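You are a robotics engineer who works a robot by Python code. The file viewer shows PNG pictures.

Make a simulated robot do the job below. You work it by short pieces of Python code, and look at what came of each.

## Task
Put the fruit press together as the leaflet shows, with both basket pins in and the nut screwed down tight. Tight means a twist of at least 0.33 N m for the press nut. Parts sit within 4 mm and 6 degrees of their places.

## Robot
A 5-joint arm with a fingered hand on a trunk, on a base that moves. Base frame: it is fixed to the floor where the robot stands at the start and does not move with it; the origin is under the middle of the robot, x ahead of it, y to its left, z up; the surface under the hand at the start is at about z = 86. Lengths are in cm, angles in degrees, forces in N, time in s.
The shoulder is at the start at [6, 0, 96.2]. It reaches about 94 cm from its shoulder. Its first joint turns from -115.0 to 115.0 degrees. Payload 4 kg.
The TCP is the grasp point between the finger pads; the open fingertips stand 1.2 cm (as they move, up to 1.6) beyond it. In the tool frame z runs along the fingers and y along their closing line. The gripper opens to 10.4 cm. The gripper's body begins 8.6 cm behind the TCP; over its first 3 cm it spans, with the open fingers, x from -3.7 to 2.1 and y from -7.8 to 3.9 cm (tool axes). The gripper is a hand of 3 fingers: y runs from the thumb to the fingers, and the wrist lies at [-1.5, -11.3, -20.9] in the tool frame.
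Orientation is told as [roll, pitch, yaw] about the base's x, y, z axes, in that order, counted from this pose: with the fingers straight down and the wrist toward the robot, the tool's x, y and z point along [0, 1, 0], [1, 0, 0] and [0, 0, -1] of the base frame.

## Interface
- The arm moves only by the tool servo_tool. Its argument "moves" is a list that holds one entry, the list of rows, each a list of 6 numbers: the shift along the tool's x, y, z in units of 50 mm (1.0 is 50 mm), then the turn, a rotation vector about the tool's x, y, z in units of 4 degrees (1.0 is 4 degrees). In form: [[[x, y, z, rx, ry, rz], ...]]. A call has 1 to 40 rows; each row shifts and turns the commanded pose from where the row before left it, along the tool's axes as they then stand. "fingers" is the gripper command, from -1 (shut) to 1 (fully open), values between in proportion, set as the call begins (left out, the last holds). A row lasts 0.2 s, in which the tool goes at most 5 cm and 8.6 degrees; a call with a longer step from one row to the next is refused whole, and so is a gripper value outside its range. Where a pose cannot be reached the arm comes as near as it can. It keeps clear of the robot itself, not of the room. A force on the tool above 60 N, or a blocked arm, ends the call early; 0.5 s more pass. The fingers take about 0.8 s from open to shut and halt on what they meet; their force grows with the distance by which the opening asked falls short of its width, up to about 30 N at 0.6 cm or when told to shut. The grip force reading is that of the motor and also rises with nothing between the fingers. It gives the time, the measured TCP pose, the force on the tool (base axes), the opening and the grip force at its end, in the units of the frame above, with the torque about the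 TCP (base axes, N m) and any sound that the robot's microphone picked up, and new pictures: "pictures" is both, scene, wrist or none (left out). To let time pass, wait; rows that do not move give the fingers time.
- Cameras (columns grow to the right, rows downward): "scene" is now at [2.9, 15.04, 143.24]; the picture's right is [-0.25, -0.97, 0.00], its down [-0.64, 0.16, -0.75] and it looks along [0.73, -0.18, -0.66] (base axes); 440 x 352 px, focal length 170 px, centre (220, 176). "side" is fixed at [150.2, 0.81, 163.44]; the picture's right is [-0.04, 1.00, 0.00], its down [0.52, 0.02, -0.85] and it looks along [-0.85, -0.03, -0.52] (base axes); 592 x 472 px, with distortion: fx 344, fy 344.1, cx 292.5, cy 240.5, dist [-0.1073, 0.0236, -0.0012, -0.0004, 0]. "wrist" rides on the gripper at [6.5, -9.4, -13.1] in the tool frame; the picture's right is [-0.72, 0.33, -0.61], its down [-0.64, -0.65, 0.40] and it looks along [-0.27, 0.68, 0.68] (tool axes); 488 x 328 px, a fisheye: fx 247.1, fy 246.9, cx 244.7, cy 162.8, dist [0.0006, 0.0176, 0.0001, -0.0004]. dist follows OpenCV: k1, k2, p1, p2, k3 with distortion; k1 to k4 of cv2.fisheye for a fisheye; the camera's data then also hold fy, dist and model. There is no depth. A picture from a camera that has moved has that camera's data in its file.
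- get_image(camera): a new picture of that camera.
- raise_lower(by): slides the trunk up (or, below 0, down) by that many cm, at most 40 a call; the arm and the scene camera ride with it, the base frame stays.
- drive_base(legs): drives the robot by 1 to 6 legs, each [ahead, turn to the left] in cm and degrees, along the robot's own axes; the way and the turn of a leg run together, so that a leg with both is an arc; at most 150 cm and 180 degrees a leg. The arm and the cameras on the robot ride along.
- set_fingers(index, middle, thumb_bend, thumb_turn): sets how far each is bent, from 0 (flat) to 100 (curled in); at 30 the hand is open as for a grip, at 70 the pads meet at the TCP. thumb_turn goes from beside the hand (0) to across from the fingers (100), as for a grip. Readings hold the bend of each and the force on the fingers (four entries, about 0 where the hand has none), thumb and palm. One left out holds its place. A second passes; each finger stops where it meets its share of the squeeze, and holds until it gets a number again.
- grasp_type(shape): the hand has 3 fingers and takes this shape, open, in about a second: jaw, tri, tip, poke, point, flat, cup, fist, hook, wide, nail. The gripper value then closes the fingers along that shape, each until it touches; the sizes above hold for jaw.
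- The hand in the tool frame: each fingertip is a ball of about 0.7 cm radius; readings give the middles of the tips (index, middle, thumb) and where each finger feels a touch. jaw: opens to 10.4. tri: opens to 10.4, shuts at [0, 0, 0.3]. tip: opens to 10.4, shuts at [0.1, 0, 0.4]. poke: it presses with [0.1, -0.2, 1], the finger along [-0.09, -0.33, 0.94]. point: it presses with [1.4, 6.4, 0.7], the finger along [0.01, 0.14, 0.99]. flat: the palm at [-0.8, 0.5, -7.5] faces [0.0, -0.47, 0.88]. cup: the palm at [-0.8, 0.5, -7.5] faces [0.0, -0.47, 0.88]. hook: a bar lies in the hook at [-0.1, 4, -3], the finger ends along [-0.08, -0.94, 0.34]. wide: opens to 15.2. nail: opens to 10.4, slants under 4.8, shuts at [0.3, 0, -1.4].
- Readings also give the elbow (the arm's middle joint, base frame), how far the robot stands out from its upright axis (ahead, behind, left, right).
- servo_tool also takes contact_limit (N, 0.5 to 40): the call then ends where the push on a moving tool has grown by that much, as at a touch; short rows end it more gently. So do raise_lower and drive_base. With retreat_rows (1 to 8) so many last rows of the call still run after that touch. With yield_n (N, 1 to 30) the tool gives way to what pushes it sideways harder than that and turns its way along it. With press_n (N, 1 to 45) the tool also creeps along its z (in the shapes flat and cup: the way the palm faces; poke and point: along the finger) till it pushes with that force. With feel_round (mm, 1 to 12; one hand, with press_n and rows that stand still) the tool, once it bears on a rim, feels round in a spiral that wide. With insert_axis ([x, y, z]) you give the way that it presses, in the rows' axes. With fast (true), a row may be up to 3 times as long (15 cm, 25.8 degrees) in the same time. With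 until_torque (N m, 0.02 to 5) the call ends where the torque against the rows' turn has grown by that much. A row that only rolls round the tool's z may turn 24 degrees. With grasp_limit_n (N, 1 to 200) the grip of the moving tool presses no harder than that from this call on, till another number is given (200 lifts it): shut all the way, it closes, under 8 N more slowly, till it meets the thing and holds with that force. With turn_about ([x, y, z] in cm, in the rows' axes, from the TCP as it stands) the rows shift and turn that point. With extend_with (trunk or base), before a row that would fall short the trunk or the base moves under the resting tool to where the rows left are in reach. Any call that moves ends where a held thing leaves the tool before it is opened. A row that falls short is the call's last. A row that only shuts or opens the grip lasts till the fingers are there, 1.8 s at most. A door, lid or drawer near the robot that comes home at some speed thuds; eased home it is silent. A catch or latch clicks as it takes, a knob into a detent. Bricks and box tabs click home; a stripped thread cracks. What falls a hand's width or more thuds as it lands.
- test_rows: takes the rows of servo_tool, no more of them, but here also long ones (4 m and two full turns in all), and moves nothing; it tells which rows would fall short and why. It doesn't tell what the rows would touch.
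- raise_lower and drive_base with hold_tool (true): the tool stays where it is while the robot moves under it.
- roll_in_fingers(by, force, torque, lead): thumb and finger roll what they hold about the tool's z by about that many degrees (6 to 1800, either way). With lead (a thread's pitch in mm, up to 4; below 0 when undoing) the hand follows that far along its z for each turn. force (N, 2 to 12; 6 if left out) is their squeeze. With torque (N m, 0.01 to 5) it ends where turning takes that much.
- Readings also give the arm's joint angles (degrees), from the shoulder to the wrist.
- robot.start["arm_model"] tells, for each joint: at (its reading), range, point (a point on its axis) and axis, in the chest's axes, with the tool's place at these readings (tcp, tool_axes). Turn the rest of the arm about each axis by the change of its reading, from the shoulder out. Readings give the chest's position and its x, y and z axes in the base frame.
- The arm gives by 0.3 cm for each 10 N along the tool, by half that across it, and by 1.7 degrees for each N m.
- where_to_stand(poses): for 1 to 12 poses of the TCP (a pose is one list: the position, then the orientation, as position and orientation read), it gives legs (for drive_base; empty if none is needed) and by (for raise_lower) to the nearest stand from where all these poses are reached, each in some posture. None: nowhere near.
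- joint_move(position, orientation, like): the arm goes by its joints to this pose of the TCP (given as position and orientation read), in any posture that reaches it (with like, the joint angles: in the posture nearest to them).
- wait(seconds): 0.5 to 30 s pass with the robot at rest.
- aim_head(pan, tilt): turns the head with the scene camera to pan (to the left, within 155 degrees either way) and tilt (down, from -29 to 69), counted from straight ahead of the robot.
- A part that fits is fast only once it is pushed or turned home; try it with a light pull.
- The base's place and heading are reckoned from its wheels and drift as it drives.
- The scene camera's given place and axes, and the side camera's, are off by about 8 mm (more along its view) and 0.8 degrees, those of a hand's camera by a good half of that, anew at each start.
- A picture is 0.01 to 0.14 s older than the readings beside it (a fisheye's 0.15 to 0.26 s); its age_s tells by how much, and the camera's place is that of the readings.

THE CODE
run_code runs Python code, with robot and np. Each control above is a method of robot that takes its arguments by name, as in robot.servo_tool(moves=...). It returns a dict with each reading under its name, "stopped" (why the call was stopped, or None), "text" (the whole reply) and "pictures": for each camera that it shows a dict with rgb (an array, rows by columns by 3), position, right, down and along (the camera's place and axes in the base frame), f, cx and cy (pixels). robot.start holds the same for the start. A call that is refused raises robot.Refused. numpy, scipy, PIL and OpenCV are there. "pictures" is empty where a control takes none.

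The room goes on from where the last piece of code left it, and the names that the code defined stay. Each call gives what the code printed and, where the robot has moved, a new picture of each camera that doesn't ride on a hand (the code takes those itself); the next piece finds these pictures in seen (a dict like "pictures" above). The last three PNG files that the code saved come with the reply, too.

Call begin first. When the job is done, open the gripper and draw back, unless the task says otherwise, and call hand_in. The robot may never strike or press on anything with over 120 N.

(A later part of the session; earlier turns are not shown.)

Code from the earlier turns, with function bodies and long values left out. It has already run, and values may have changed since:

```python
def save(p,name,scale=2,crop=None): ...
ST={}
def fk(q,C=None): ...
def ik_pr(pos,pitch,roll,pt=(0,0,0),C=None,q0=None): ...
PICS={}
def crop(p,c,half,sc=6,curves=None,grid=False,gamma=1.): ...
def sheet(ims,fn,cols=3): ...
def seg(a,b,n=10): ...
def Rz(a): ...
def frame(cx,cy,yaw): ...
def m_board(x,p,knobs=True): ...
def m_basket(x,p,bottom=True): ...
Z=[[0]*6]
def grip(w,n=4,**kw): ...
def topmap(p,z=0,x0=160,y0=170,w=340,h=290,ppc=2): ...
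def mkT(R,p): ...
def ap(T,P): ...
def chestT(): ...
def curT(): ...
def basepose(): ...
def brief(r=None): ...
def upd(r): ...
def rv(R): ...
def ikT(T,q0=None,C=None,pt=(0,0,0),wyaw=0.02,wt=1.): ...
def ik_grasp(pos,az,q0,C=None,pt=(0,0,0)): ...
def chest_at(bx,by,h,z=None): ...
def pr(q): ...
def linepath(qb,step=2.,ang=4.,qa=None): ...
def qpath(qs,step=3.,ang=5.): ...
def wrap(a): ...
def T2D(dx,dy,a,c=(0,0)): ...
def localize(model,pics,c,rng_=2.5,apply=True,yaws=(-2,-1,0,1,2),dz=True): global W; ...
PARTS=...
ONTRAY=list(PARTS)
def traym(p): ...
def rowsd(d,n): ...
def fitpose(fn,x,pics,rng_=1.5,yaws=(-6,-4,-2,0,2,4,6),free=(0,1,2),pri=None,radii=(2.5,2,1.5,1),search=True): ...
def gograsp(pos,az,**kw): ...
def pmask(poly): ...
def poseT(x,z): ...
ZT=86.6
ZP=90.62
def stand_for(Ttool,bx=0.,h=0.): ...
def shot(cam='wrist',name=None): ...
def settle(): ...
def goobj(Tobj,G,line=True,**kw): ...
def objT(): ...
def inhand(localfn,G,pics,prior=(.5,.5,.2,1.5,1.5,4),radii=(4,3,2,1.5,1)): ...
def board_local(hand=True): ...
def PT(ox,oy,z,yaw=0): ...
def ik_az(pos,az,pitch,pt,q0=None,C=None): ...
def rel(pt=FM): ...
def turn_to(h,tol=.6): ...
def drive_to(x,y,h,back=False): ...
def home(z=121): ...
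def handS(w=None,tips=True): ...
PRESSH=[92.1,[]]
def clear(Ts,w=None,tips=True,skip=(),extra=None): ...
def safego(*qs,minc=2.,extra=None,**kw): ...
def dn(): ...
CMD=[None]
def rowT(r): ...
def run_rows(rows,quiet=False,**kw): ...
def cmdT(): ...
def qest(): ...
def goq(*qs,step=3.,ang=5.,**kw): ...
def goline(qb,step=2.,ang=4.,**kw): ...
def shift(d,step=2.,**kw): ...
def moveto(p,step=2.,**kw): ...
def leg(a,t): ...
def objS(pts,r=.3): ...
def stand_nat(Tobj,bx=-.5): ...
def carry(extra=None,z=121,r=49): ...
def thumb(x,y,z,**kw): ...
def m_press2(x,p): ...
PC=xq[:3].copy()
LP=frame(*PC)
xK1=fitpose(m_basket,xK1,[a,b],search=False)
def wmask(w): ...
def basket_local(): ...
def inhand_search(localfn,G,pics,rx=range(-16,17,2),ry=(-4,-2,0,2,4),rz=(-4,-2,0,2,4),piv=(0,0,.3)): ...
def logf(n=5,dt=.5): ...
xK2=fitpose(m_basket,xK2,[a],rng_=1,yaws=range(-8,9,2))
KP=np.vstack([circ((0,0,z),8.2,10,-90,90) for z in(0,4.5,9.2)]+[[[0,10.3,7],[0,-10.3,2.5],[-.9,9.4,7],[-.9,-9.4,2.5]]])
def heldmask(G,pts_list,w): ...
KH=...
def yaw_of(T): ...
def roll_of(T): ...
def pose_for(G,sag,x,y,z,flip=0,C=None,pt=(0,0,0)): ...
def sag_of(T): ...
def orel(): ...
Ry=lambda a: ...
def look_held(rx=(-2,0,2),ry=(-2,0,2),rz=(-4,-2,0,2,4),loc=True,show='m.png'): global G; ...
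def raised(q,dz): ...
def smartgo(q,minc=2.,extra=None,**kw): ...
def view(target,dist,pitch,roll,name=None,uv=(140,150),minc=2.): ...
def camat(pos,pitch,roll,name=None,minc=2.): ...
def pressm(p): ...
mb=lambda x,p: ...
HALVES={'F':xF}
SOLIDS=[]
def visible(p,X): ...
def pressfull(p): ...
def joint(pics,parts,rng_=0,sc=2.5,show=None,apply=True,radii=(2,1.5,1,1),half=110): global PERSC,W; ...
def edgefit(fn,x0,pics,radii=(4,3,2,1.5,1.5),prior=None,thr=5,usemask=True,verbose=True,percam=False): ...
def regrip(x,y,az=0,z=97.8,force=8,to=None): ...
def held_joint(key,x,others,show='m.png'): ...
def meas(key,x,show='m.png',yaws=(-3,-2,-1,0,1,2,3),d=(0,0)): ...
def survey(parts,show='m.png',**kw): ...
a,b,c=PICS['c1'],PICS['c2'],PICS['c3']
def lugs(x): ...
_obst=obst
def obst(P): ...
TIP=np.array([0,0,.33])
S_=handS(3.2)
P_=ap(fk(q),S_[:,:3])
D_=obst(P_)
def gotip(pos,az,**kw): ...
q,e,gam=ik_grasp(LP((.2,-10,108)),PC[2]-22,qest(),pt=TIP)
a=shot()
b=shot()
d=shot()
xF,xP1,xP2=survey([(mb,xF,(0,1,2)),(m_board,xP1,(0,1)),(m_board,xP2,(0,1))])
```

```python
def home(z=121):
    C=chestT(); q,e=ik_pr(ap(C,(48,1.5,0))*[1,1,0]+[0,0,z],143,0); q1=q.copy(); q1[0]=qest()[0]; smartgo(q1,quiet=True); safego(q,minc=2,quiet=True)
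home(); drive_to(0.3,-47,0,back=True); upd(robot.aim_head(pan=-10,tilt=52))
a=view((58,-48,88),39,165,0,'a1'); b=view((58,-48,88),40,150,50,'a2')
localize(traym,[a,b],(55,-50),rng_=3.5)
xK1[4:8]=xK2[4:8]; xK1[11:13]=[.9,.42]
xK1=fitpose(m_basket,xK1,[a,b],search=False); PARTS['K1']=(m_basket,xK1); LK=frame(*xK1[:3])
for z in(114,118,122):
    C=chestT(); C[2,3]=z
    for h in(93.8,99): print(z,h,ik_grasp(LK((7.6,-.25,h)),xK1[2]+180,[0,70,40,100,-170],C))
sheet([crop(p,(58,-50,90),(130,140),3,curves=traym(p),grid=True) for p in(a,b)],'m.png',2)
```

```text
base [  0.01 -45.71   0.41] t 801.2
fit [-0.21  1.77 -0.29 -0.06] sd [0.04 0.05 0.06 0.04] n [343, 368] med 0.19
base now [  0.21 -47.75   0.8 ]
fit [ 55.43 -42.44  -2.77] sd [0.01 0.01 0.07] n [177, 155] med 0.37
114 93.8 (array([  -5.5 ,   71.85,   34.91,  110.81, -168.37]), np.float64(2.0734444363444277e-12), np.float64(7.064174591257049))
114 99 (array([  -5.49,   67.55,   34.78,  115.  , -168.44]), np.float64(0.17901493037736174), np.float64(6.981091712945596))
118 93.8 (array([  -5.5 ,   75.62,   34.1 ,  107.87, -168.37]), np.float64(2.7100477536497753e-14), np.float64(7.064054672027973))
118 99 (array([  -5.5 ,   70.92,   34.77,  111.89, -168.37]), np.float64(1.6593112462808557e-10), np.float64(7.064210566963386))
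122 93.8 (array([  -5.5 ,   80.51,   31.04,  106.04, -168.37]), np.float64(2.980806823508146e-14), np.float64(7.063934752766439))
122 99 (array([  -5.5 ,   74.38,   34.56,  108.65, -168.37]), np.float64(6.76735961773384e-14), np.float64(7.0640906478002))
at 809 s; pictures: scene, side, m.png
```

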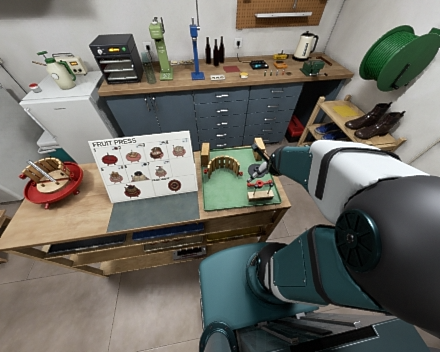

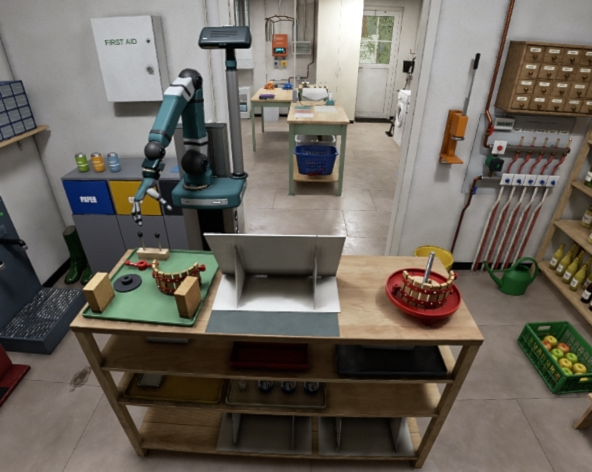

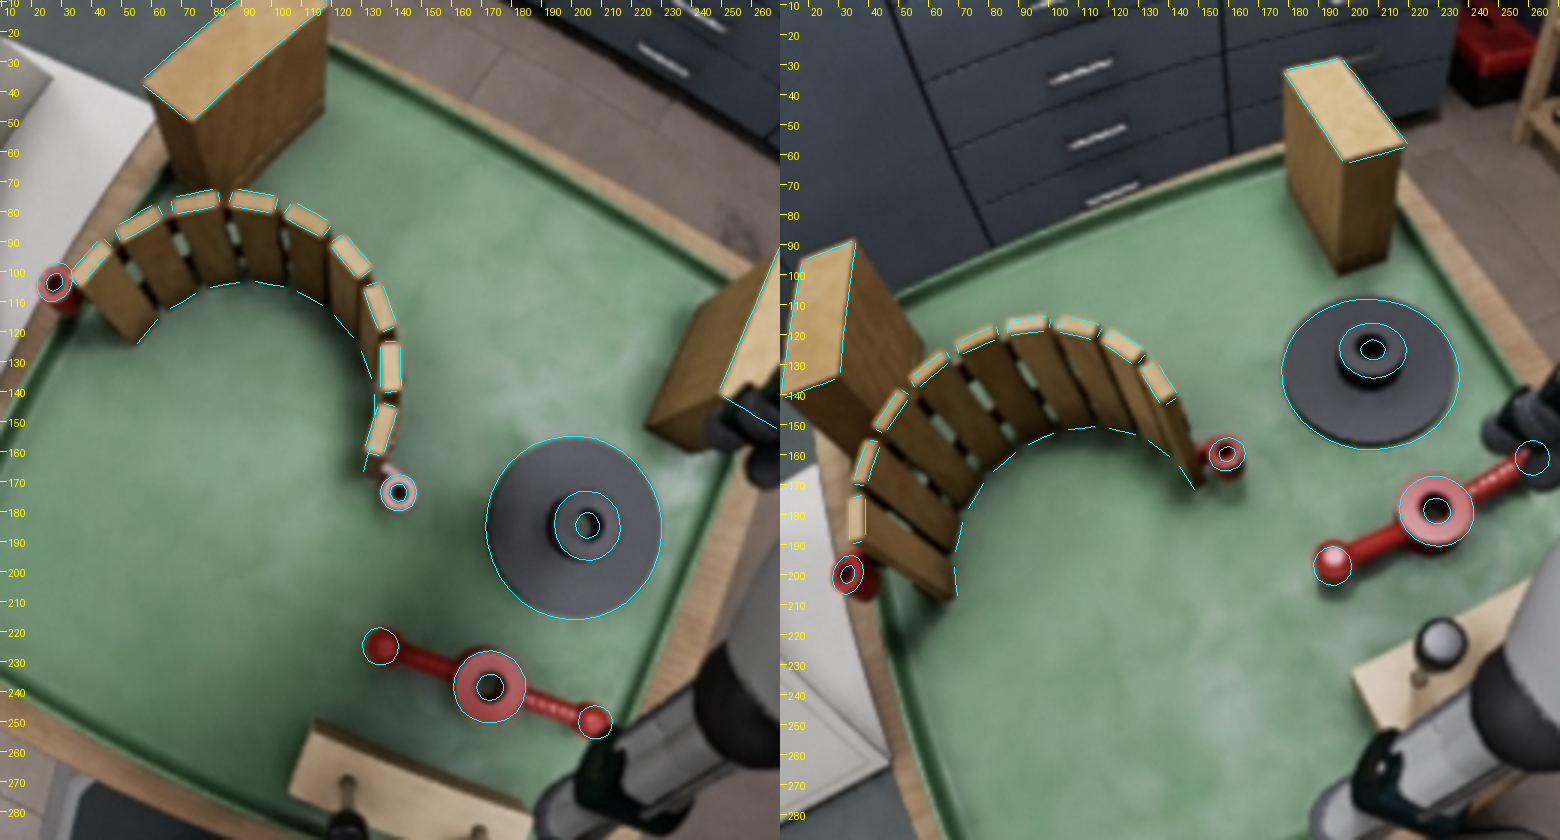

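```python
def trunk(by,**kw): CMD[0]=None; r=upd(robot.raise_lower(by=by,**kw)); print('trunk',ST['chest position'][2],r['stopped']); return r
trunk(7); grip(3.4)
q1,e=ik_pr(np.array((55,-46,112)),180,0); q2,e=ik_pr(np.array((55,-46,110)),190,-168); q3,e,gam=ik_grasp(LK((7.35,-.25,100.5)),xK1[2]+180,[0,70,40,100,-170]); print(q3,e)
safego(q1,q2,ang=7,quiet=True); safego(q3); settle(); a=shot(); a['mask']=wmask(3.4)
x2=fitpose(m_basket,xK1,[a],rng_=.5,yaws=(-1,0,1)); print(x2[:3]-xK1[:3]); xK1=x2; LK=frame(*xK1[:3])
gograsp(LK((7.35,-.25,93.8)),xK1[2]+180,step=.5,contact_limit=3); assert not ST['stopped']
settle(); a=shot(); a['mask']=wmask(3.4)
x2=fitpose(m_basket,xK1,[a],search=False); print('tcp in basket frame',np.linalg.inv(poseT(x2,ZT))@a['tcp'][:,3])
sheet([crop(p,(200,164),(190,160),3,curves=m_basket(x2,p)) for p in(a,)],'m.png',2)
```

```text
trunk 121.09 None
[  -5.5    71.55   36.15  109.88 -168.37] 1.309963636367055e-13
t 822.2 pos [ 62.75 -43.11 100.54] ori [  7.   -0.4 177.2] F [-0.7, -0.4, 0.0] M [0.01, 0.01, -0.03] w 3.44 gf 0.1 q [  -5.5   71.8   36.   110.2 -168.5] stop: None 
   meas-cmd [-0.01 -0.06  0.04] [ 0.08  0.4  -0.04]
fit [ 55.41 -42.45  -2.28] sd [0.02 0.02 0.16] n [87] med 0.25
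[-0.03 -0.    0.49]
t 826.0 pos [ 62.67 -42.95  93.74] ori [  6.7  -0.2 177.9] F [-0.2, -0.4, 0.2] M [0.03, -0.01, 0.02] w 3.44 gf 0.0 q [  -5.6   78.9   32.8  106.  -169.1] stop: None 
   meas-cmd [-0.07  0.04 -0.06] [0.01 0.2  0.18]
fit [ 55.39 -42.54  -2.35] sd [0.02 0.01 0.18] n [70] med 0.3
tcp in basket frame [ 7.4  -0.25  7.27  1.  ]
at 826 s; pictures: scene, side, m.png
```

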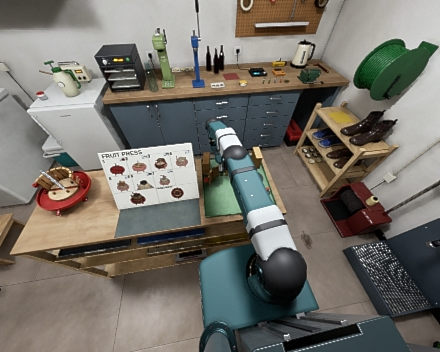

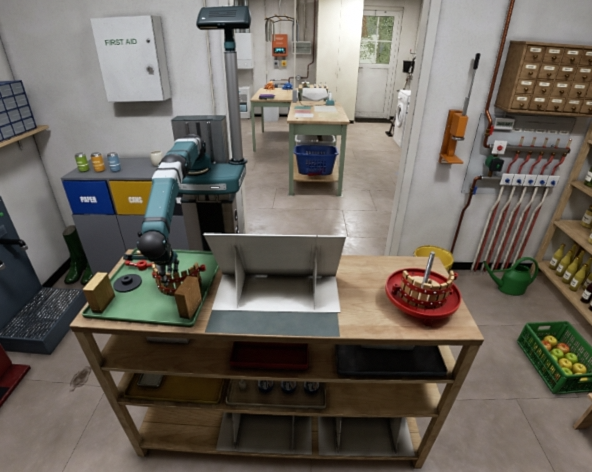

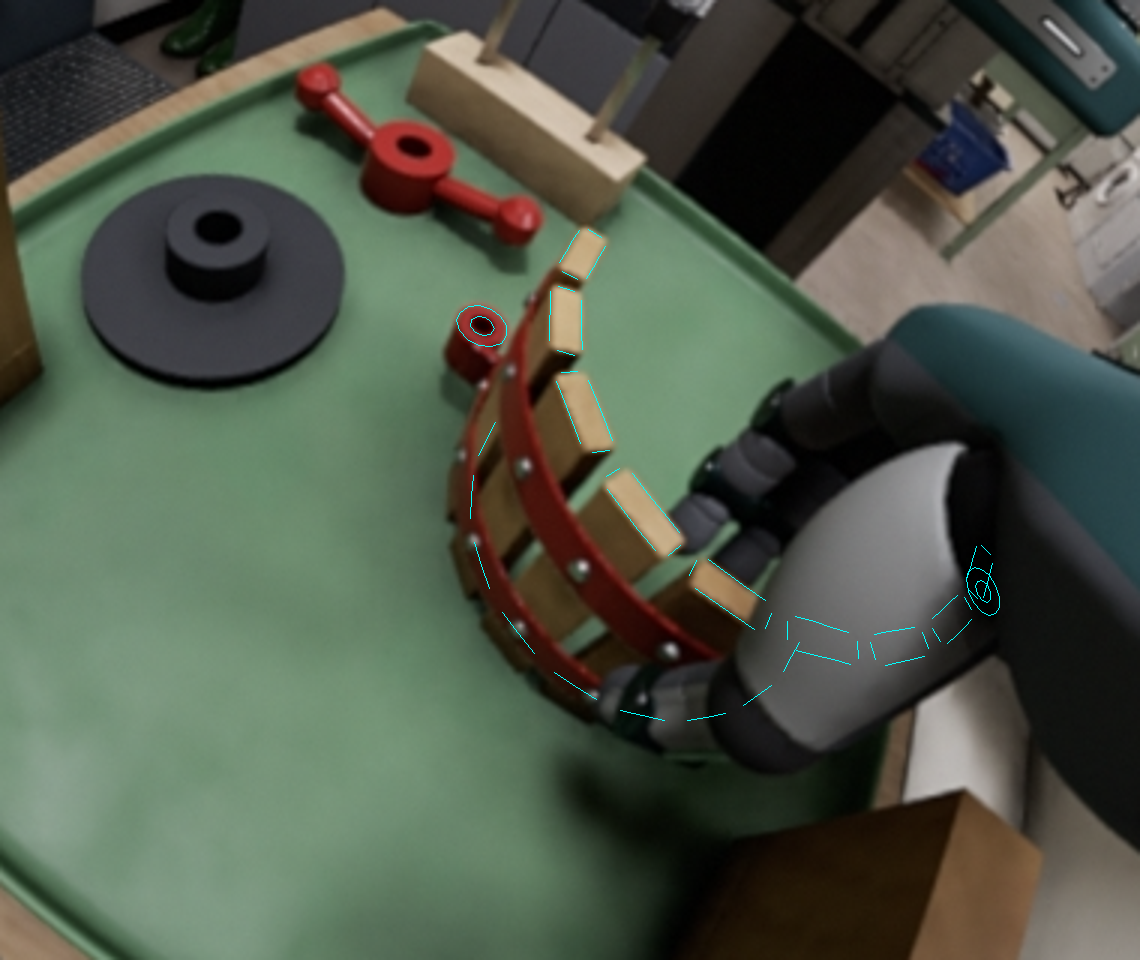

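```python
def m_bout(x,p):
    o=m_basket(x,p,False); cx,cy,yaw,zt,Ri,Ro,sw,da=x[:8]
    for k in range(-3,1): o.append(frame(cx,cy,yaw+k*da)(seg((Ro,-sw+.25,x[13]-.1),(Ro,sw-.25,x[13]-.1),4)))
    return o
def basket_local():
    x=xK1.copy(); x[:3]=0; x[[3,9,10,13]]-=ZT; return m_bout(x,None)
upd(robot.servo_tool(moves=[Z*8],fingers=-1,grasp_limit_n=13)); logf(1)
a=shot(); a['mask']=wmask(1.1)
xg=fitpose(m_bout,x2,[a],rng_=.25,yaws=(-2,0,2)); G0=np.linalg.inv(a['tcp'])@poseT(xg,ZT)
shift((0,0,3),step=.4); logf(4)
b=shot(); b['mask']=a['mask']; G=inhand_search(basket_local,G0,[b],rx=range(-2,19,2))
sheet([crop(p,(220,170),(110,110),3.5,curves=[ap(p['tcp']@g,c) for c in basket_local()]) for p,g in((a,G0),(b,G))],'m.png',2)
```

```text
830.6 0.4 12.6 [6.6, 5.1] 11.9 [[0.54, 0.61, 0.27], [-1.09, 0.61, 0.45], [-0.04, -1.28, 0.27]] [71.0, 70.0, 66.0, 100.0] [-0.9, 0.1, -0.2] [0.0, 0.05, -0.01]
fit [ 55.34 -42.17  -3.45] sd [0.02 0.01 0.17] n [81] med 0.34
t 832.8 pos [ 62.78 -42.97  96.75] ori [  6.8  -0.2 177.9] F [-0.6, 0.0, -2.3] M [-0.03, -0.07, -0.02] w 0.37 gf 13.2 q [  -5.7   75.2   35.2  107.3 -169.1] stop: None 
   meas-cmd [ 0.04  0.02 -0.05] [-0.09  0.2   0.18]
833.3 0.37 13.4 [7.4, 5.1] 12.2 [[0.56, 0.75, 0.42], [-1.18, 0.55, 0.39], [0.0, -1.23, 0.15]] [70.0, 70.0, 66.0, 100.0] [0.4, -0.8, -2.4] [0.01, -0.06, -0.03]
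833.8 0.37 13.1 [7.6, 5.2] 12.2 [[0.56, 0.75, 0.42], [-1.18, 0.55, 0.39], [0.0, -1.23, 0.15]] [70.0, 70.0, 66.0, 100.0] [-1.6, 0.6, -2.5] [-0.01, -0.04, 0.01]
834.3 0.37 12.8 [7.0, 5.7] 12.3 [[0.56, 0.75, 0.42], [-1.18, 0.55, 0.39], [-0.08, -1.21, 0.18]] [70.0, 70.0, 66.0, 100.0] [0.4, -0.3, -2.4] [0.0, -0.06, 0.0]
834.8 0.37 12.8 [7.0, 5.7] 12.5 [[0.56, 0.75, 0.42], [-1.18, 0.55, 0.39], [-0.08, -1.21, 0.18]] [70.0, 70.0, 66.0, 100.0] [-0.4, -1.2, -2.3] [0.0, -0.03, 0.01]
search (12, 0, 2) change: shift [-0.05 -0.1  -0.2 ] rot [12.28  0.16  1.33]
at 835 s; pictures: scene, side, m.png
```

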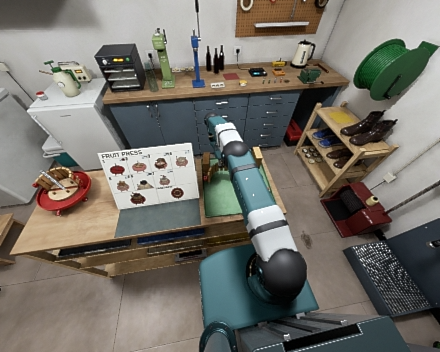

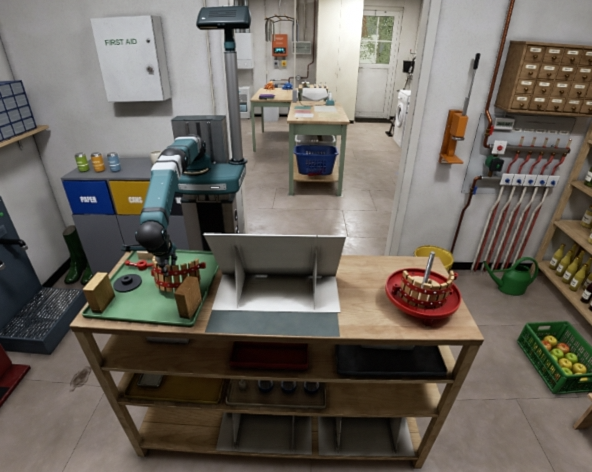

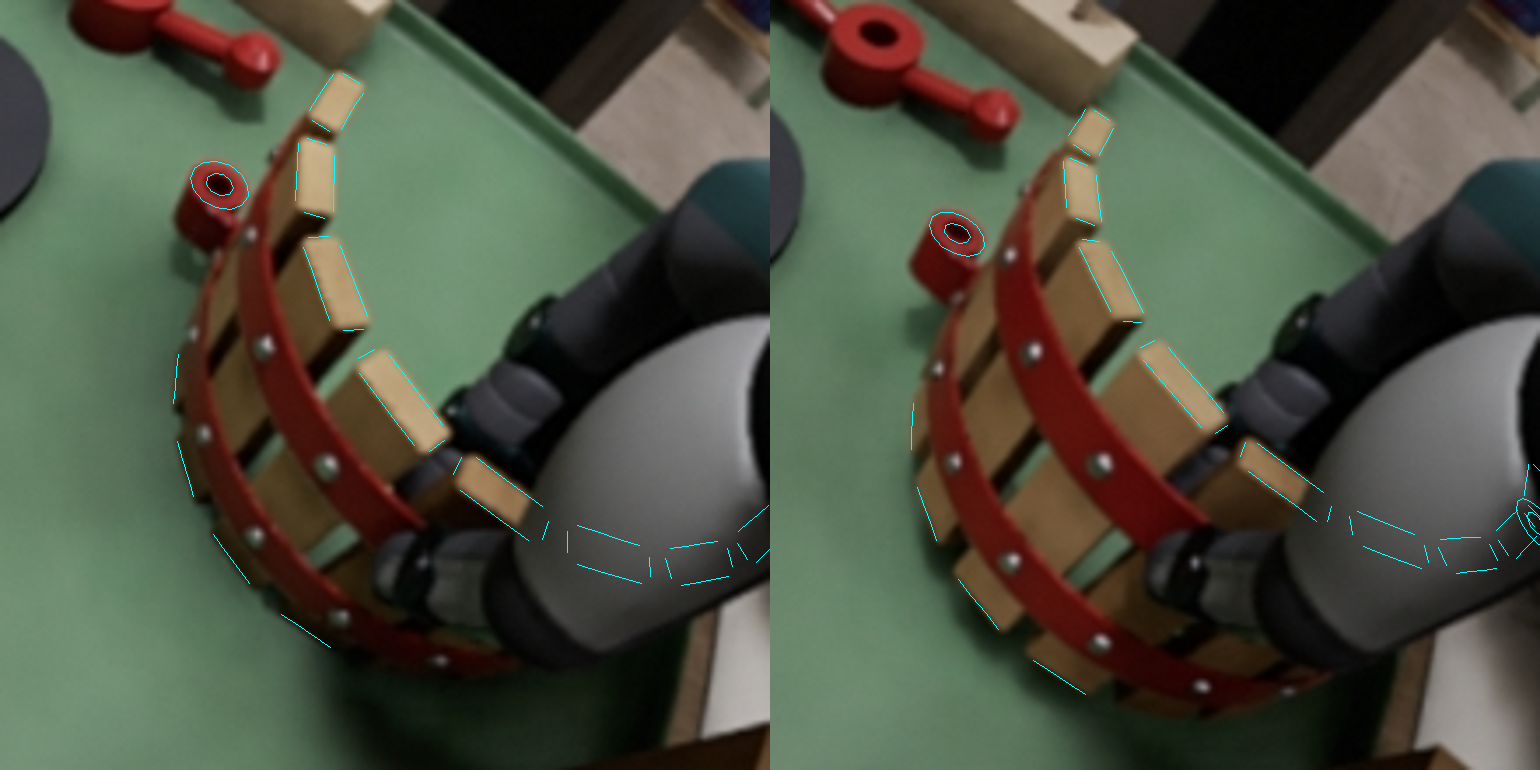

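```python
ONTRAY.remove('K1'); trunk(15,contact_limit=6); assert not ST['stopped']
q1,e=ik_pr(np.array((50,-47,116)),184,-168); q2,e=ik_pr(np.array((50,-47,116)),180,11.5)
print(clear(qpath([q1,q2]),extra=objS(KP)))
safego(q1,extra=objS(KP),ang=3,step=2,quiet=True); logf(1); safego(q2,extra=objS(KP),ang=4,quiet=True); logf(2)
b=shot(); b['mask']=wmask(1.1); G=inhand_search(basket_local,G0,[b],rx=range(-8,17,2),ry=(-6,-3,0,3,6),rz=(-6,-3,0,3,6))
sheet([crop(p,(220,170),(110,110),3.5,curves=[ap(p['tcp']@g,c) for c in basket_local()]) for p,g in((b,G),)],'m.png',2)
```

```text
trunk 135.94 None
{}
848.2 0.16 12.6 [6.8, 6.9] 12.2 [[0.62, 0.6, 0.39], [-1.15, 0.53, 0.38], [-0.05, -1.18, 0.33]] [70.0, 70.0, 67.0, 100.0] [0.7, -1.1, -1.8] [-0.03, -0.01, 0.03]
858.8 0.39 12.6 [7.3, 5.8] 11.4 [[0.62, 0.6, 0.39], [-0.95, 0.62, 0.46], [0.06, -1.24, 0.34]] [70.0, 70.0, 66.0, 100.0] [0.2, 0.0, -2.5] [0.03, 0.0, 0.01]
859.3 0.39 13.0 [7.2, 5.8] 11.5 [[0.62, 0.6, 0.39], [-0.95, 0.62, 0.46], [0.06, -1.24, 0.34]] [70.0, 70.0, 66.0, 100.0] [-0.4, 0.7, -2.6] [0.02, 0.03, -0.02]
search (6, 0, 0) change: shift [ 0.01 -0.03 -0.01] rot [7.   0.01 1.26]
at 859 s; pictures: scene, side, m.png
```

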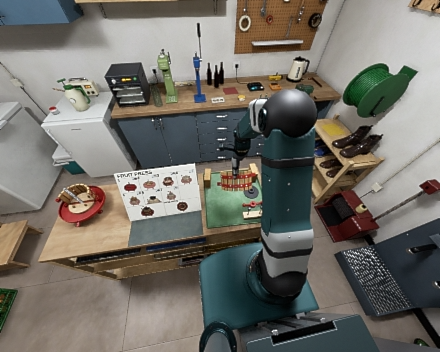

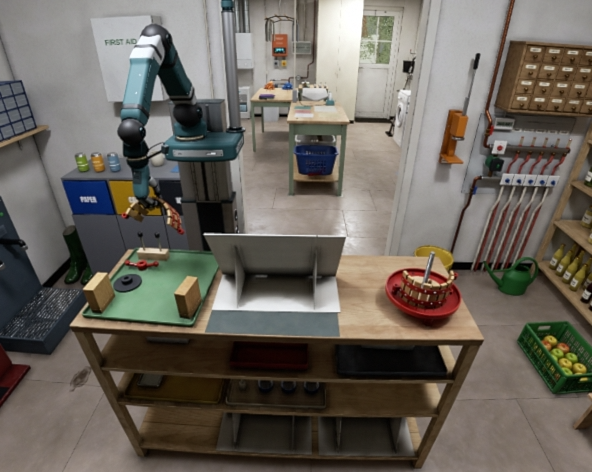

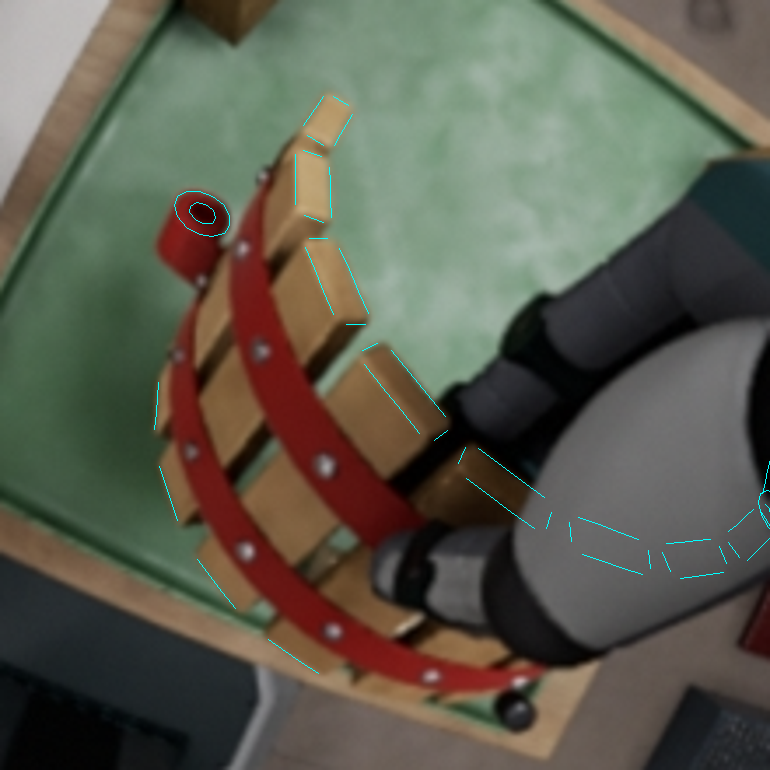

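```python
carry(objS(KP),z=128,r=47)
st=stand_for(PT(0,0,ZP,180)@np.linalg.inv(G0),0.,90); print(st)
drive_to(*st); logf(1)
upd(robot.aim_head(pan=-85,tilt=52))
q,e=ik_pr(np.array((45,38,122)),180,11.5); safego(q,extra=objS(KP),ang=3.5,step=2.5,quiet=True)
trunk(-12)
q,e=ik_pr(np.array((50,40,114)),131,12); safego(q,extra=objS(KP),ang=2.5,step=2); upd(robot.wait(seconds=1.5))
b=shot(); b['mask']=wmask(1.1); G=inhand_search(basket_local,G0,[b],rx=range(4,23,2),ry=(-6,-3,0,3,6),rz=(-6,-3,0,3,6))
b['mask']=heldmask(G,KH,1.1)
def fixed(): return [(mb,xF,()),(m_board,xP1,()),(m_board,xP2,())]
joint([b],fixed(),rng_=3,show='m2.png',half=130)
sheet([crop(p,(220,170),(110,110),3.5,curves=[ap(p['tcp']@g,c) for c in basket_local()]) for p,g in((b,G),)],'m.png',2)
```

```text
(0.0, np.float64(22.25890429458437), 90)
base [ 1.03 21.04 89.9 ] t 869.5
870.0 0.39 12.7 [6.4, 5.8] 10.7 [[0.52, 0.66, 0.43], [-0.95, 0.62, 0.46], [0.03, -1.17, 0.27]] [70.0, 70.0, 66.0, 100.0] [-0.6, 0.4, -3.2] [-0.01, 0.02, 0.01]
trunk 124.06 None
t 884.4 pos [ 49.92  40.16 113.79] ori [  9.2 -11.1   2.5] F [-0.4, 0.5, -2.5] M [-0.01, 0.08, 0.01] w 0.4 gf 13.0 q [ 77.6   9.9 131.2 -10.   12.1] stop: None 
   meas-cmd [-0.08  0.16 -0.21] [-0.01  0.1  -0.06]
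search (14, 3, 0) change: shift [-0.03  0.01 -0.11] rot [14.86  1.8   0.78]
fit [-0.32 -0.45 -0.09  0.07] sd [0.03 0.02 0.24 0.06] n [98] med 0.18
base now [ 1.57 21.53 89.99]
percam [[-0.03, 0.03, 0.03, 0.01, -0.03, 0.03]] med 0.16
world [-0.01  0.03 -0.07  0.03] base [ 1.6  21.43 90.06]
  rel [-0.03 -0.04] 0.49
  rel [-0.05 -0.19] 0.0
  rel [ 0.13 -0.12] -180.0
at 886 s; pictures: scene, side, m2.png, m.png
```

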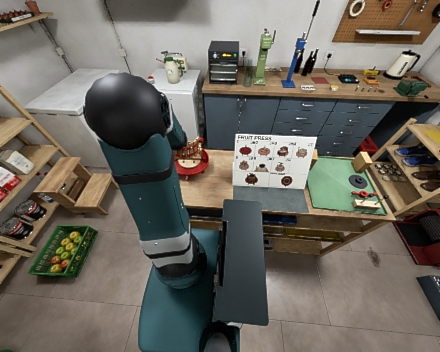

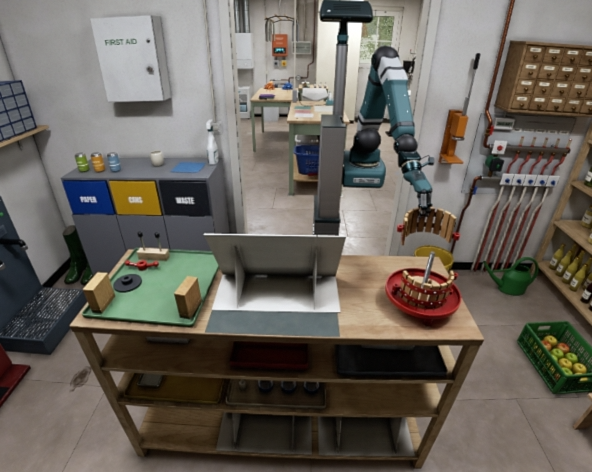

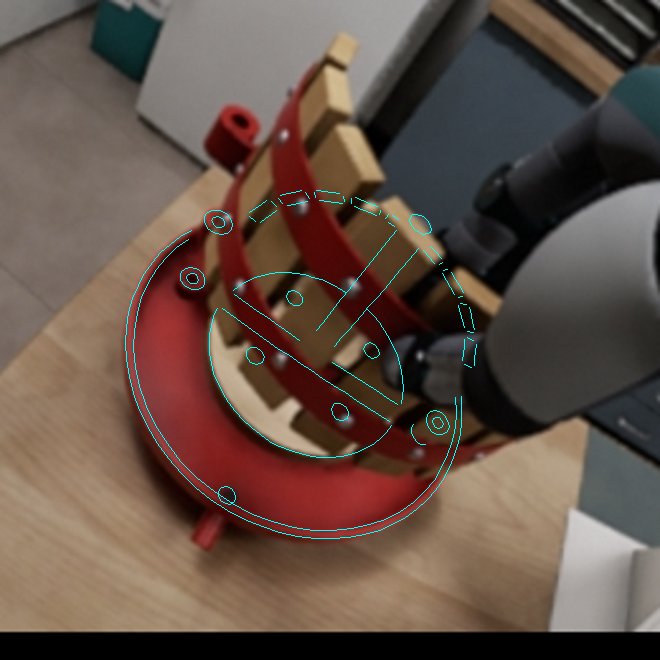

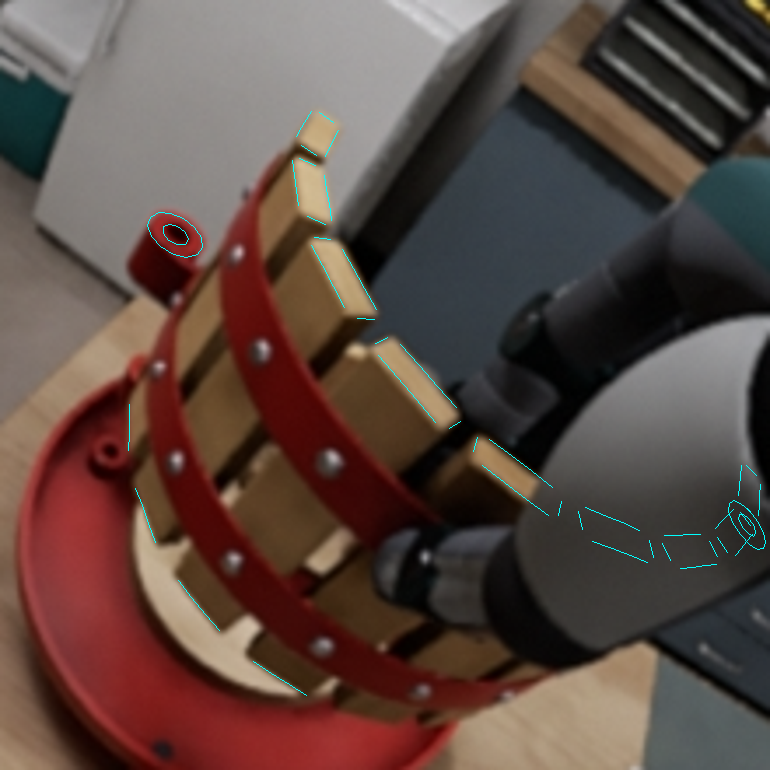

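```python
q,e=ik_pr(np.array((52,29,117)),140,12); safego(q,extra=objS(KP),ang=2.5,step=2,quiet=True); upd(robot.wait(seconds=1)); c=shot(); c['mask']=heldmask(G,KH,1.1)
joint([b,c],fixed(),show='m2.png',half=120,radii=(3,2,1.5,1))
q,e=pose_for(G,0,-2.5,0,ZP,180); print(q,e)
```

```text
percam [[0.06, 0.08, -0.02, -0.11, 0.07, -0.08], [-0.07, -0.08, -0.0, -0.29, -0.04, -0.15]] med 0.23
world [-0.09 -0.2   0.7   0.  ] base [ 1.45 22.38 89.36]
  rel [-0.03 -0.04] 0.49
  rel [-0.05 -0.19] 0.0
  rel [ 0.13 -0.12] -180.0
[ 76.99  38.66 127.05 -38.16   5.95] [0.  0.  5.5]
at 889 s; pictures: scene, side, m2.png
```

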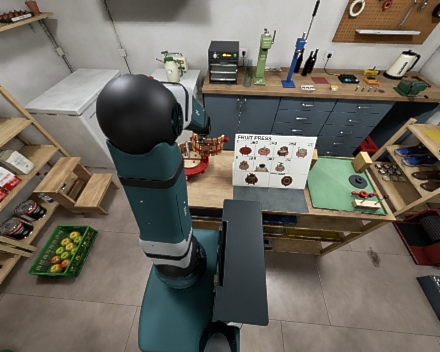

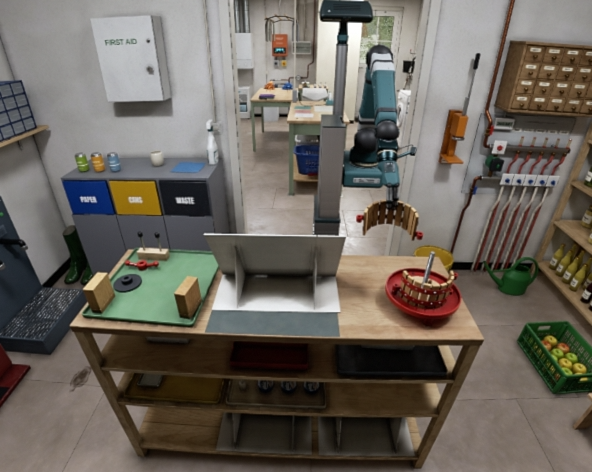

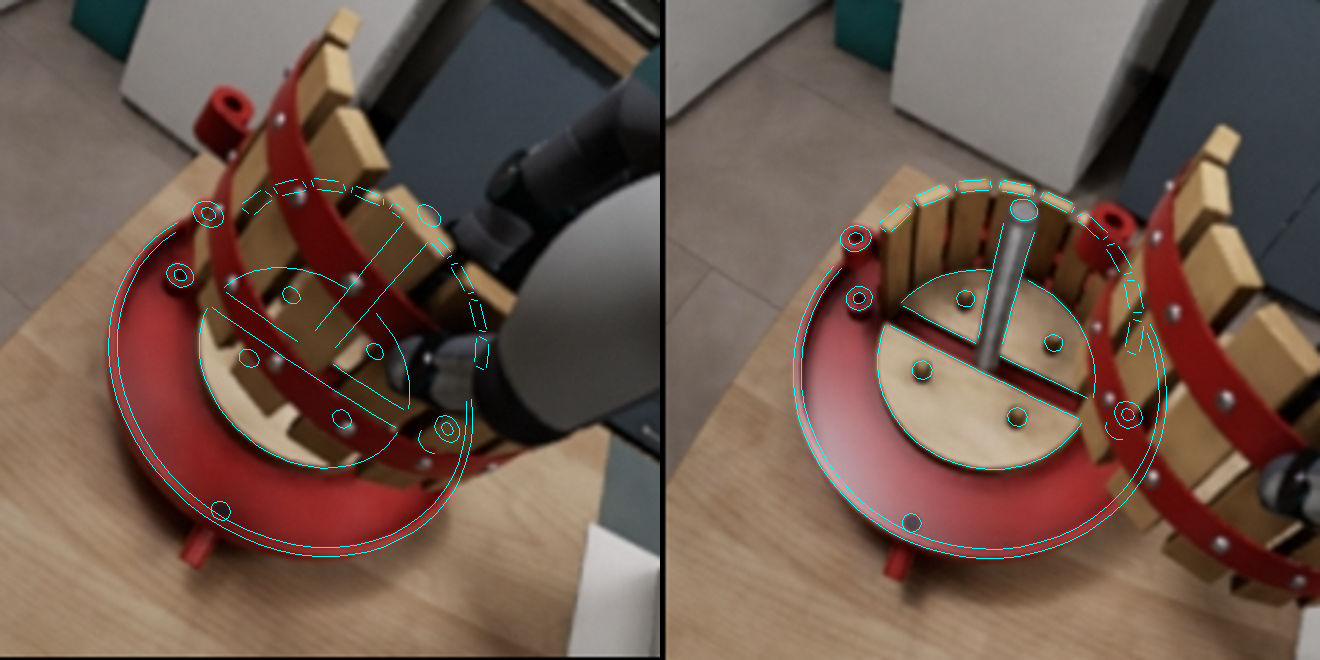

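```python
leg(5,0)
def orel(T=None,flip=180):
    T=objT() if T is None else T; print('obj',(T[:3,3]-LP((0,0,ZP)))@Rz(PC[2]),'yaw',round(wrap(yaw_of(T)-PC[2]-flip),1),'roll',round(roll_of(T),1),'sag',round(sag_of(T),1))
def look_held(rx=(-2,0,2),ry=(-2,0,2),rz=(-4,-2,0,2,4),rng_=0,apply=True):
    global G
    upd(robot.wait(seconds=1)); b=shot(); b['mask']=wmask(1.1)
    G=inhand_search(basket_local,G,[b],rx=rx,ry=ry,rz=rz)
    b['mask']=heldmask(G,KH,1.1); joint([b],fixed(),rng_=rng_,apply=apply)
    T=b['tcp']@G; orel(T)
    cs=pressfull(b)+mb(xF,b); sheet([crop(b,(200,170),(150,140),4,curves=cs+[ap(T,c) for c in basket_local()])],'m.png'); return b
q,e=pose_for(G,0,-4,0,ZP+13,180); print(q,e); goline(q,step=1.5,ang=2,quiet=True)
q,e=pose_for(G,0,-3.6,0,ZP+3.2,180); goline(q,step=.8,contact_limit=3); b=look_held(rng_=.75)
save(shot('side'),'d.png',6,(370,200,490,330))
```

```text
[ 82.04  14.36 133.83 -20.63   5.97] [0.   0.   0.44]
t 898.1 pos [ 51.86  41.45 101.04] ori [  4.9 -15.2   2.2] F [0.6, 0.7, -2.7] M [-0.02, 0.03, -0.01] w 0.33 gf 13.5 q [ 82.3  31.5 132.5 -36.4   6. ] stop: None 
   meas-cmd [ 0.01 -0.03  0.06] [ 0.01  0.02 -0.24]
search (0, 0, 0) change: shift [ 0.04 -0.27 -0.21] rot [1.31 0.59 1.44]
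fit [0.1  0.03 2.67 0.06] sd [0.02 0.01 0.16 0.02] n [107] med 0.21
base now [ 0.7  29.95 86.59]
percam [[-0.01, 0.0, 0.0, -0.1, -0.08, -0.02]] med 0.22
world [-0.04 -0.    0.04  0.01] base [ 0.73 30.   86.54]
  rel [-0.03 -0.04] 0.49
  rel [-0.05 -0.19] 0.0
  rel [ 0.13 -0.12] -180.0
obj [-4.21  0.13  3.13] yaw -3.6 roll -1.0 sag -1.6
at 899 s; pictures: scene, side, m.png, d.png
```

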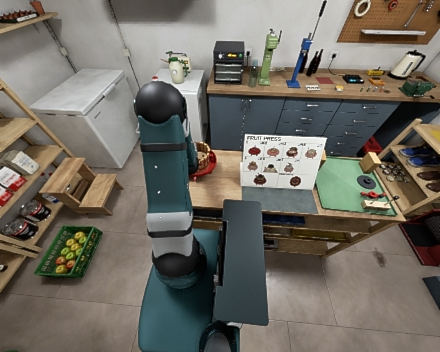

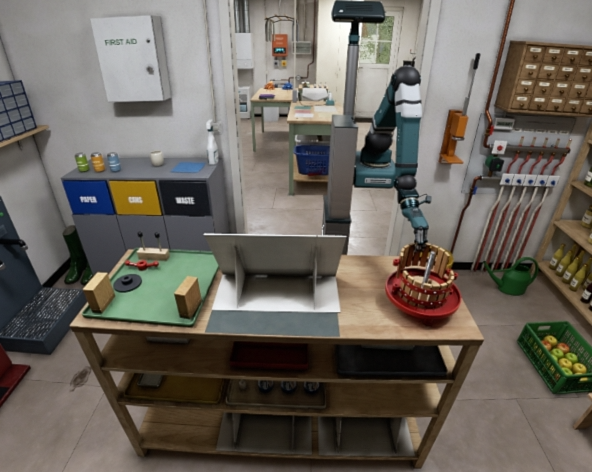

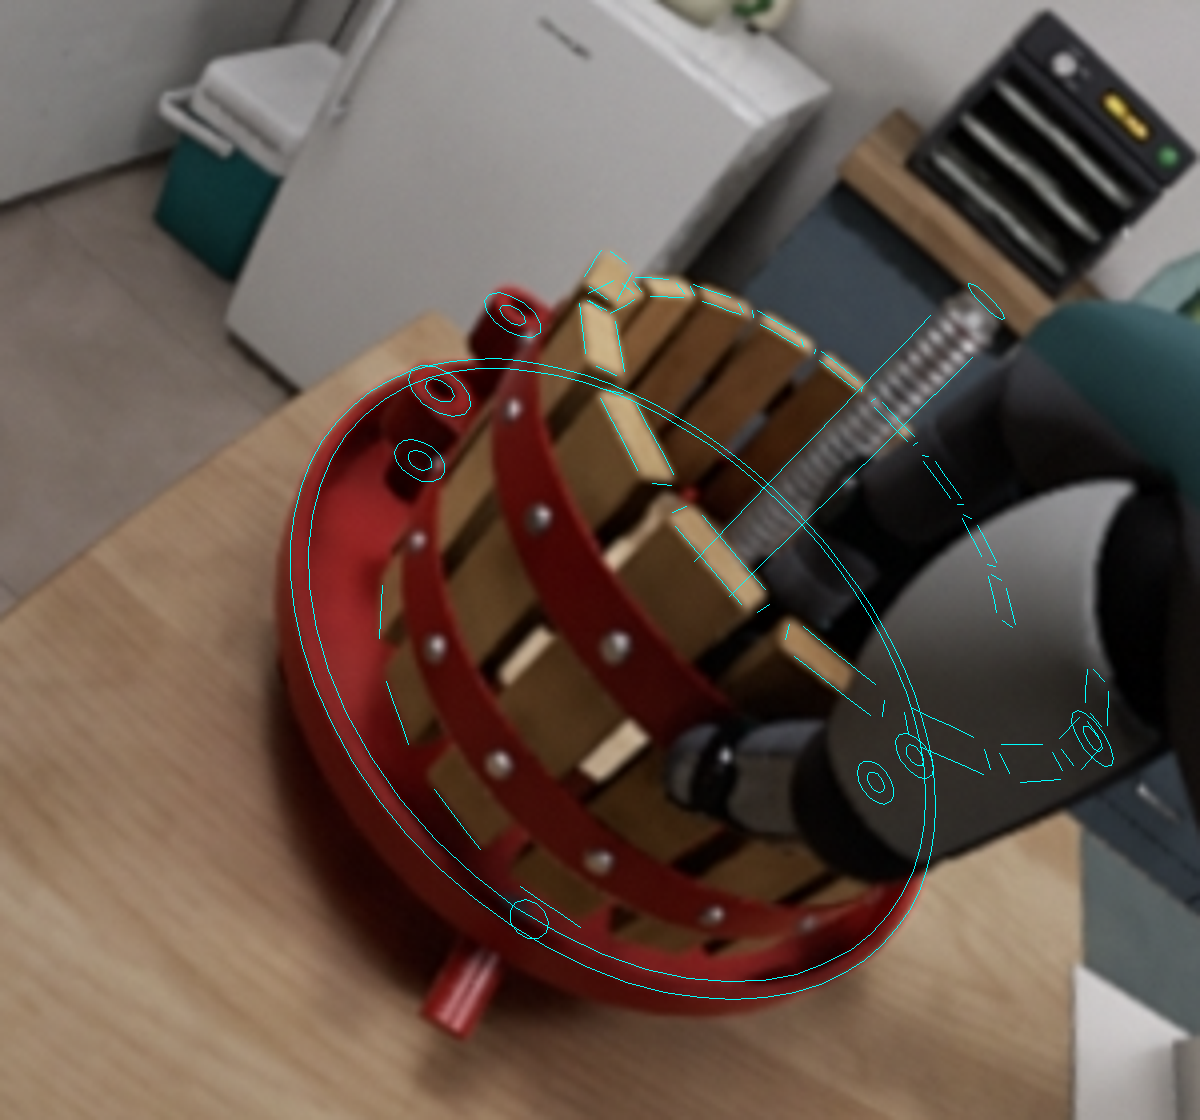

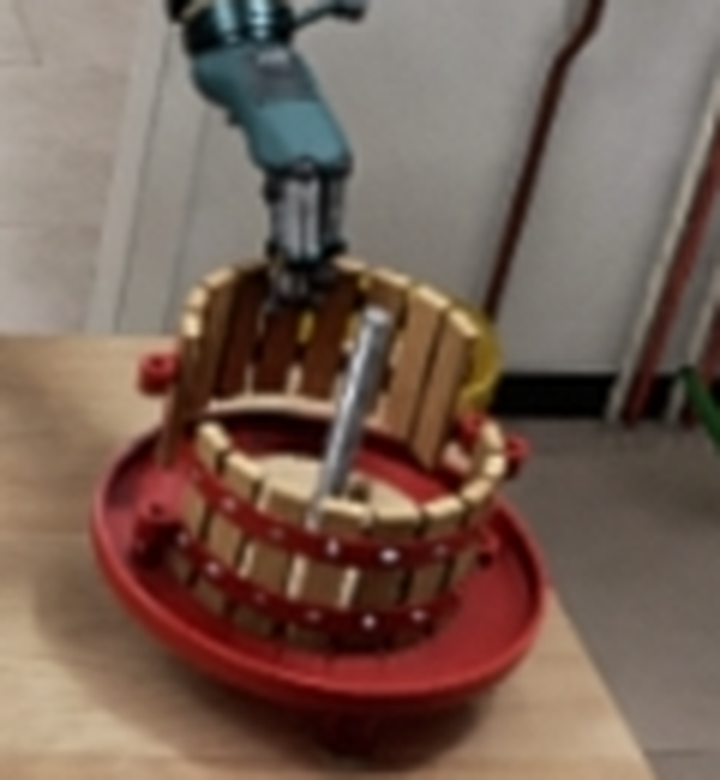

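```python
W=np.linalg.inv(T2D(-.09,-.2,.7,PC[:2]))@c['W']; print(basepose())
YP=[.7]
_edgefit=edgefit
def edgefit(fn,x0,pics,prior=None,percam=False,**kw):
    if percam=='apply': prior=list(prior); prior[2]=YP[0]
    return _edgefit(fn,x0,pics,prior=prior,percam=percam,**kw)
def panvis(Q):
    r_=np.linalg.norm(Q[...,:2]-PC[:2],axis=-1); return (r_>11.7)&(r_<12.1)&(Q[...,2]<92.0)
SOLIDS[:]=[panvis]
YP[0]=.05
b=look_held(apply=False)
```

```text
[ 1.41 27.09 89.26]
search (0, 0, 0) change: shift [ 0.01 -0.03 -0.03] rot [-0.03 -0.08  0.07]
percam [[0.01, -0.0, -0.0, -0.09, -0.21, -0.2]] med 0.26
world [ 0.03  0.05 -0.01 -0.01] base [ 1.41 27.09 89.26]
  rel [-0.03 -0.04] 0.49
  rel [-0.05 -0.19] 0.0
  rel [ 0.13 -0.12] -180.0
obj [-4.22 -0.08  3.15] yaw -0.8 roll -0.8 sag -1.7
at 900 s; pictures: scene, side, m.png
```

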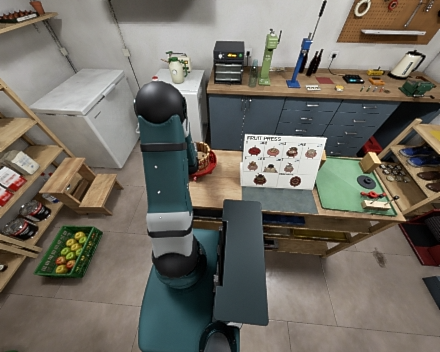

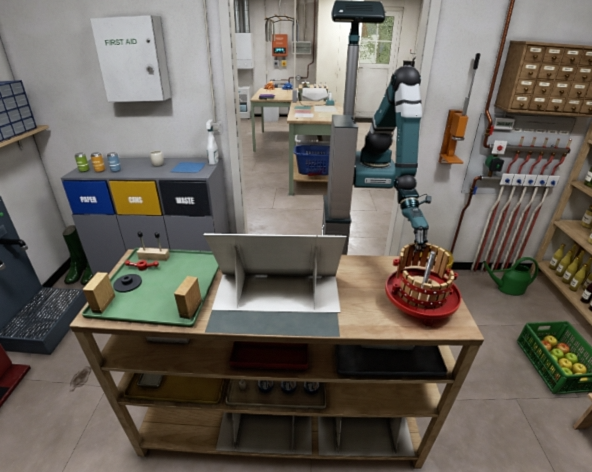

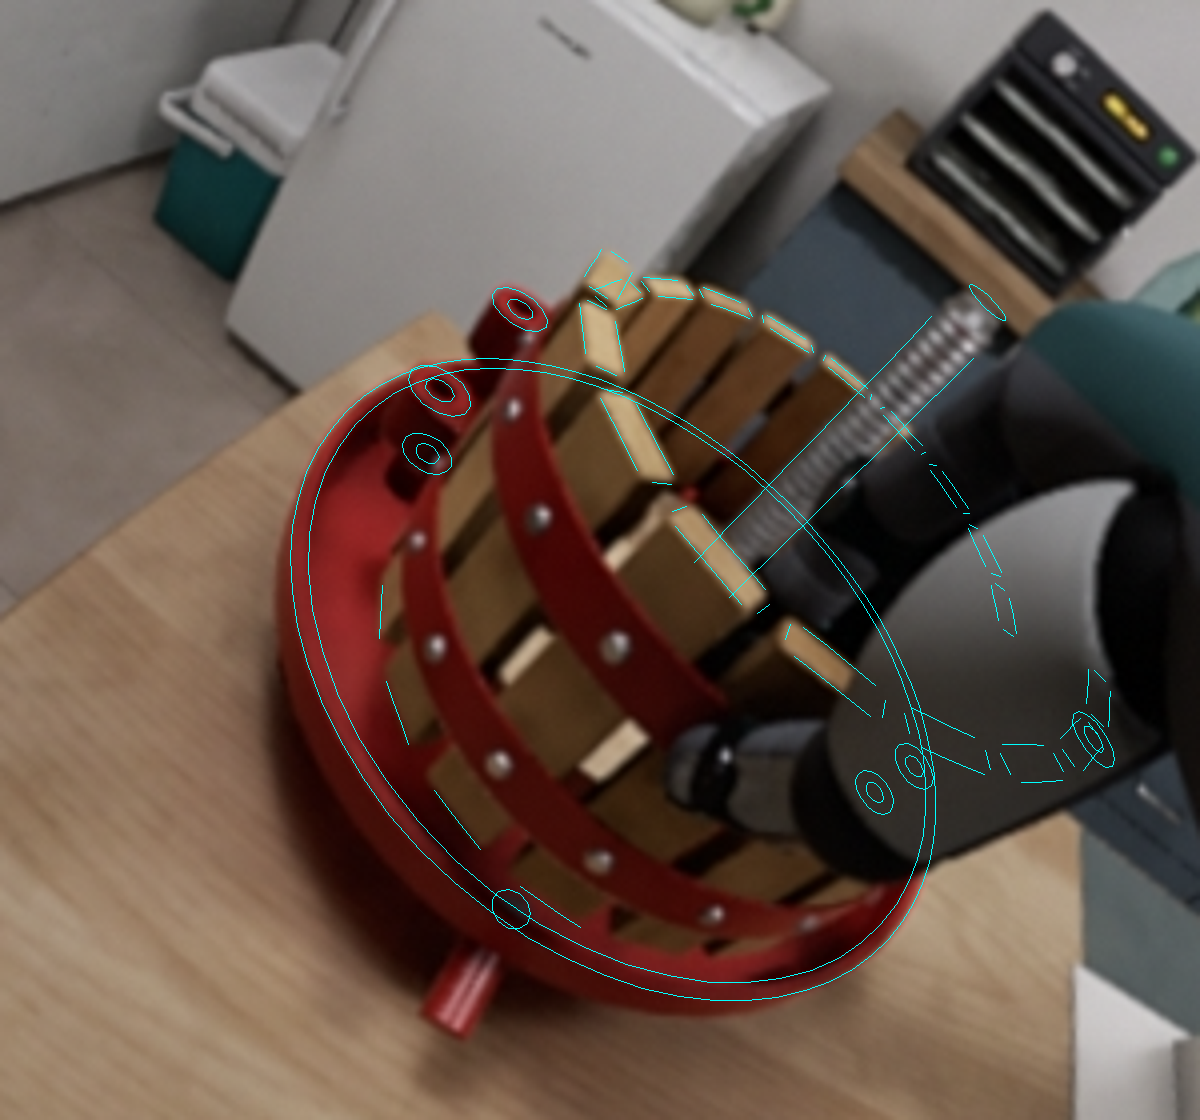

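```python
def goheld(x,y,z,sag=0,**kw):
    q,e=pose_for(G,sag,x,y,ZP+z,180); assert e[0]<.1; r=goline(q,ang=1.5,**kw); assert not r['stopped'],r['stopped']; return e
goheld(-2.8,-.05,2.1,-.5,step=.4,contact_limit=3,quiet=True)
goheld(-2.2,-.05,.6,-.5,step=.25,contact_limit=2.5,quiet=True); b=look_held(apply=False)
print(goheld(-1.0,-.05,.5,-.5,step=.2,contact_limit=2.5)); b=look_held(apply=False)
save(shot('side'),'d.png',6,(370,200,490,330))
```

```text
search (0, -2, 0) change: shift [-0.06 -0.05 -0.03] rot [-0.53 -1.24 -0.39]
percam [[0.02, -0.02, -0.01, -0.17, -0.19, -0.01]] med 0.32
world [ 0.03  0.02 -0.   -0.02] base [ 1.41 27.09 89.26]
  rel [-0.03 -0.04] 0.49
  rel [-0.05 -0.19] 0.0
  rel [ 0.13 -0.12] -180.0
obj [-2.34 -0.25  0.59] yaw -0.4 roll 1.3 sag -0.2
t 906.0 pos [54.92 41.52 98.19] ori [  5.1 -15.7   1.8] F [0.3, 0.1, -3.0] M [0.06, 0.07, 0.0] w 0.38 gf 13.3 q [ 82.5  38.4 126.  -37.4   6.2] stop: None 
   meas-cmd [-0.   -0.01  0.01] [-0.21 -0.16  0.11]
[ 0.    0.   -1.47]
search (0, 0, 0) change: shift [0.01 0.06 0.08] rot [-0.31  0.18  0.36]
percam [[0.05, -0.05, -0.04, -0.06, -0.18, -0.14]] med 0.25
world [-0.03 -0.03 -0.01 -0.05] base [ 1.41 27.09 89.26]
  rel [-0.03 -0.04] 0.49
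  rel [-0.05 -0.19] 0.0
  rel [ 0.13 -0.12] -180.0
obj [-1.01 -0.18  0.55] yaw -1.6 roll -0.0 sag -0.2
at 907 s; pictures: scene, side, m.png, d.png
```

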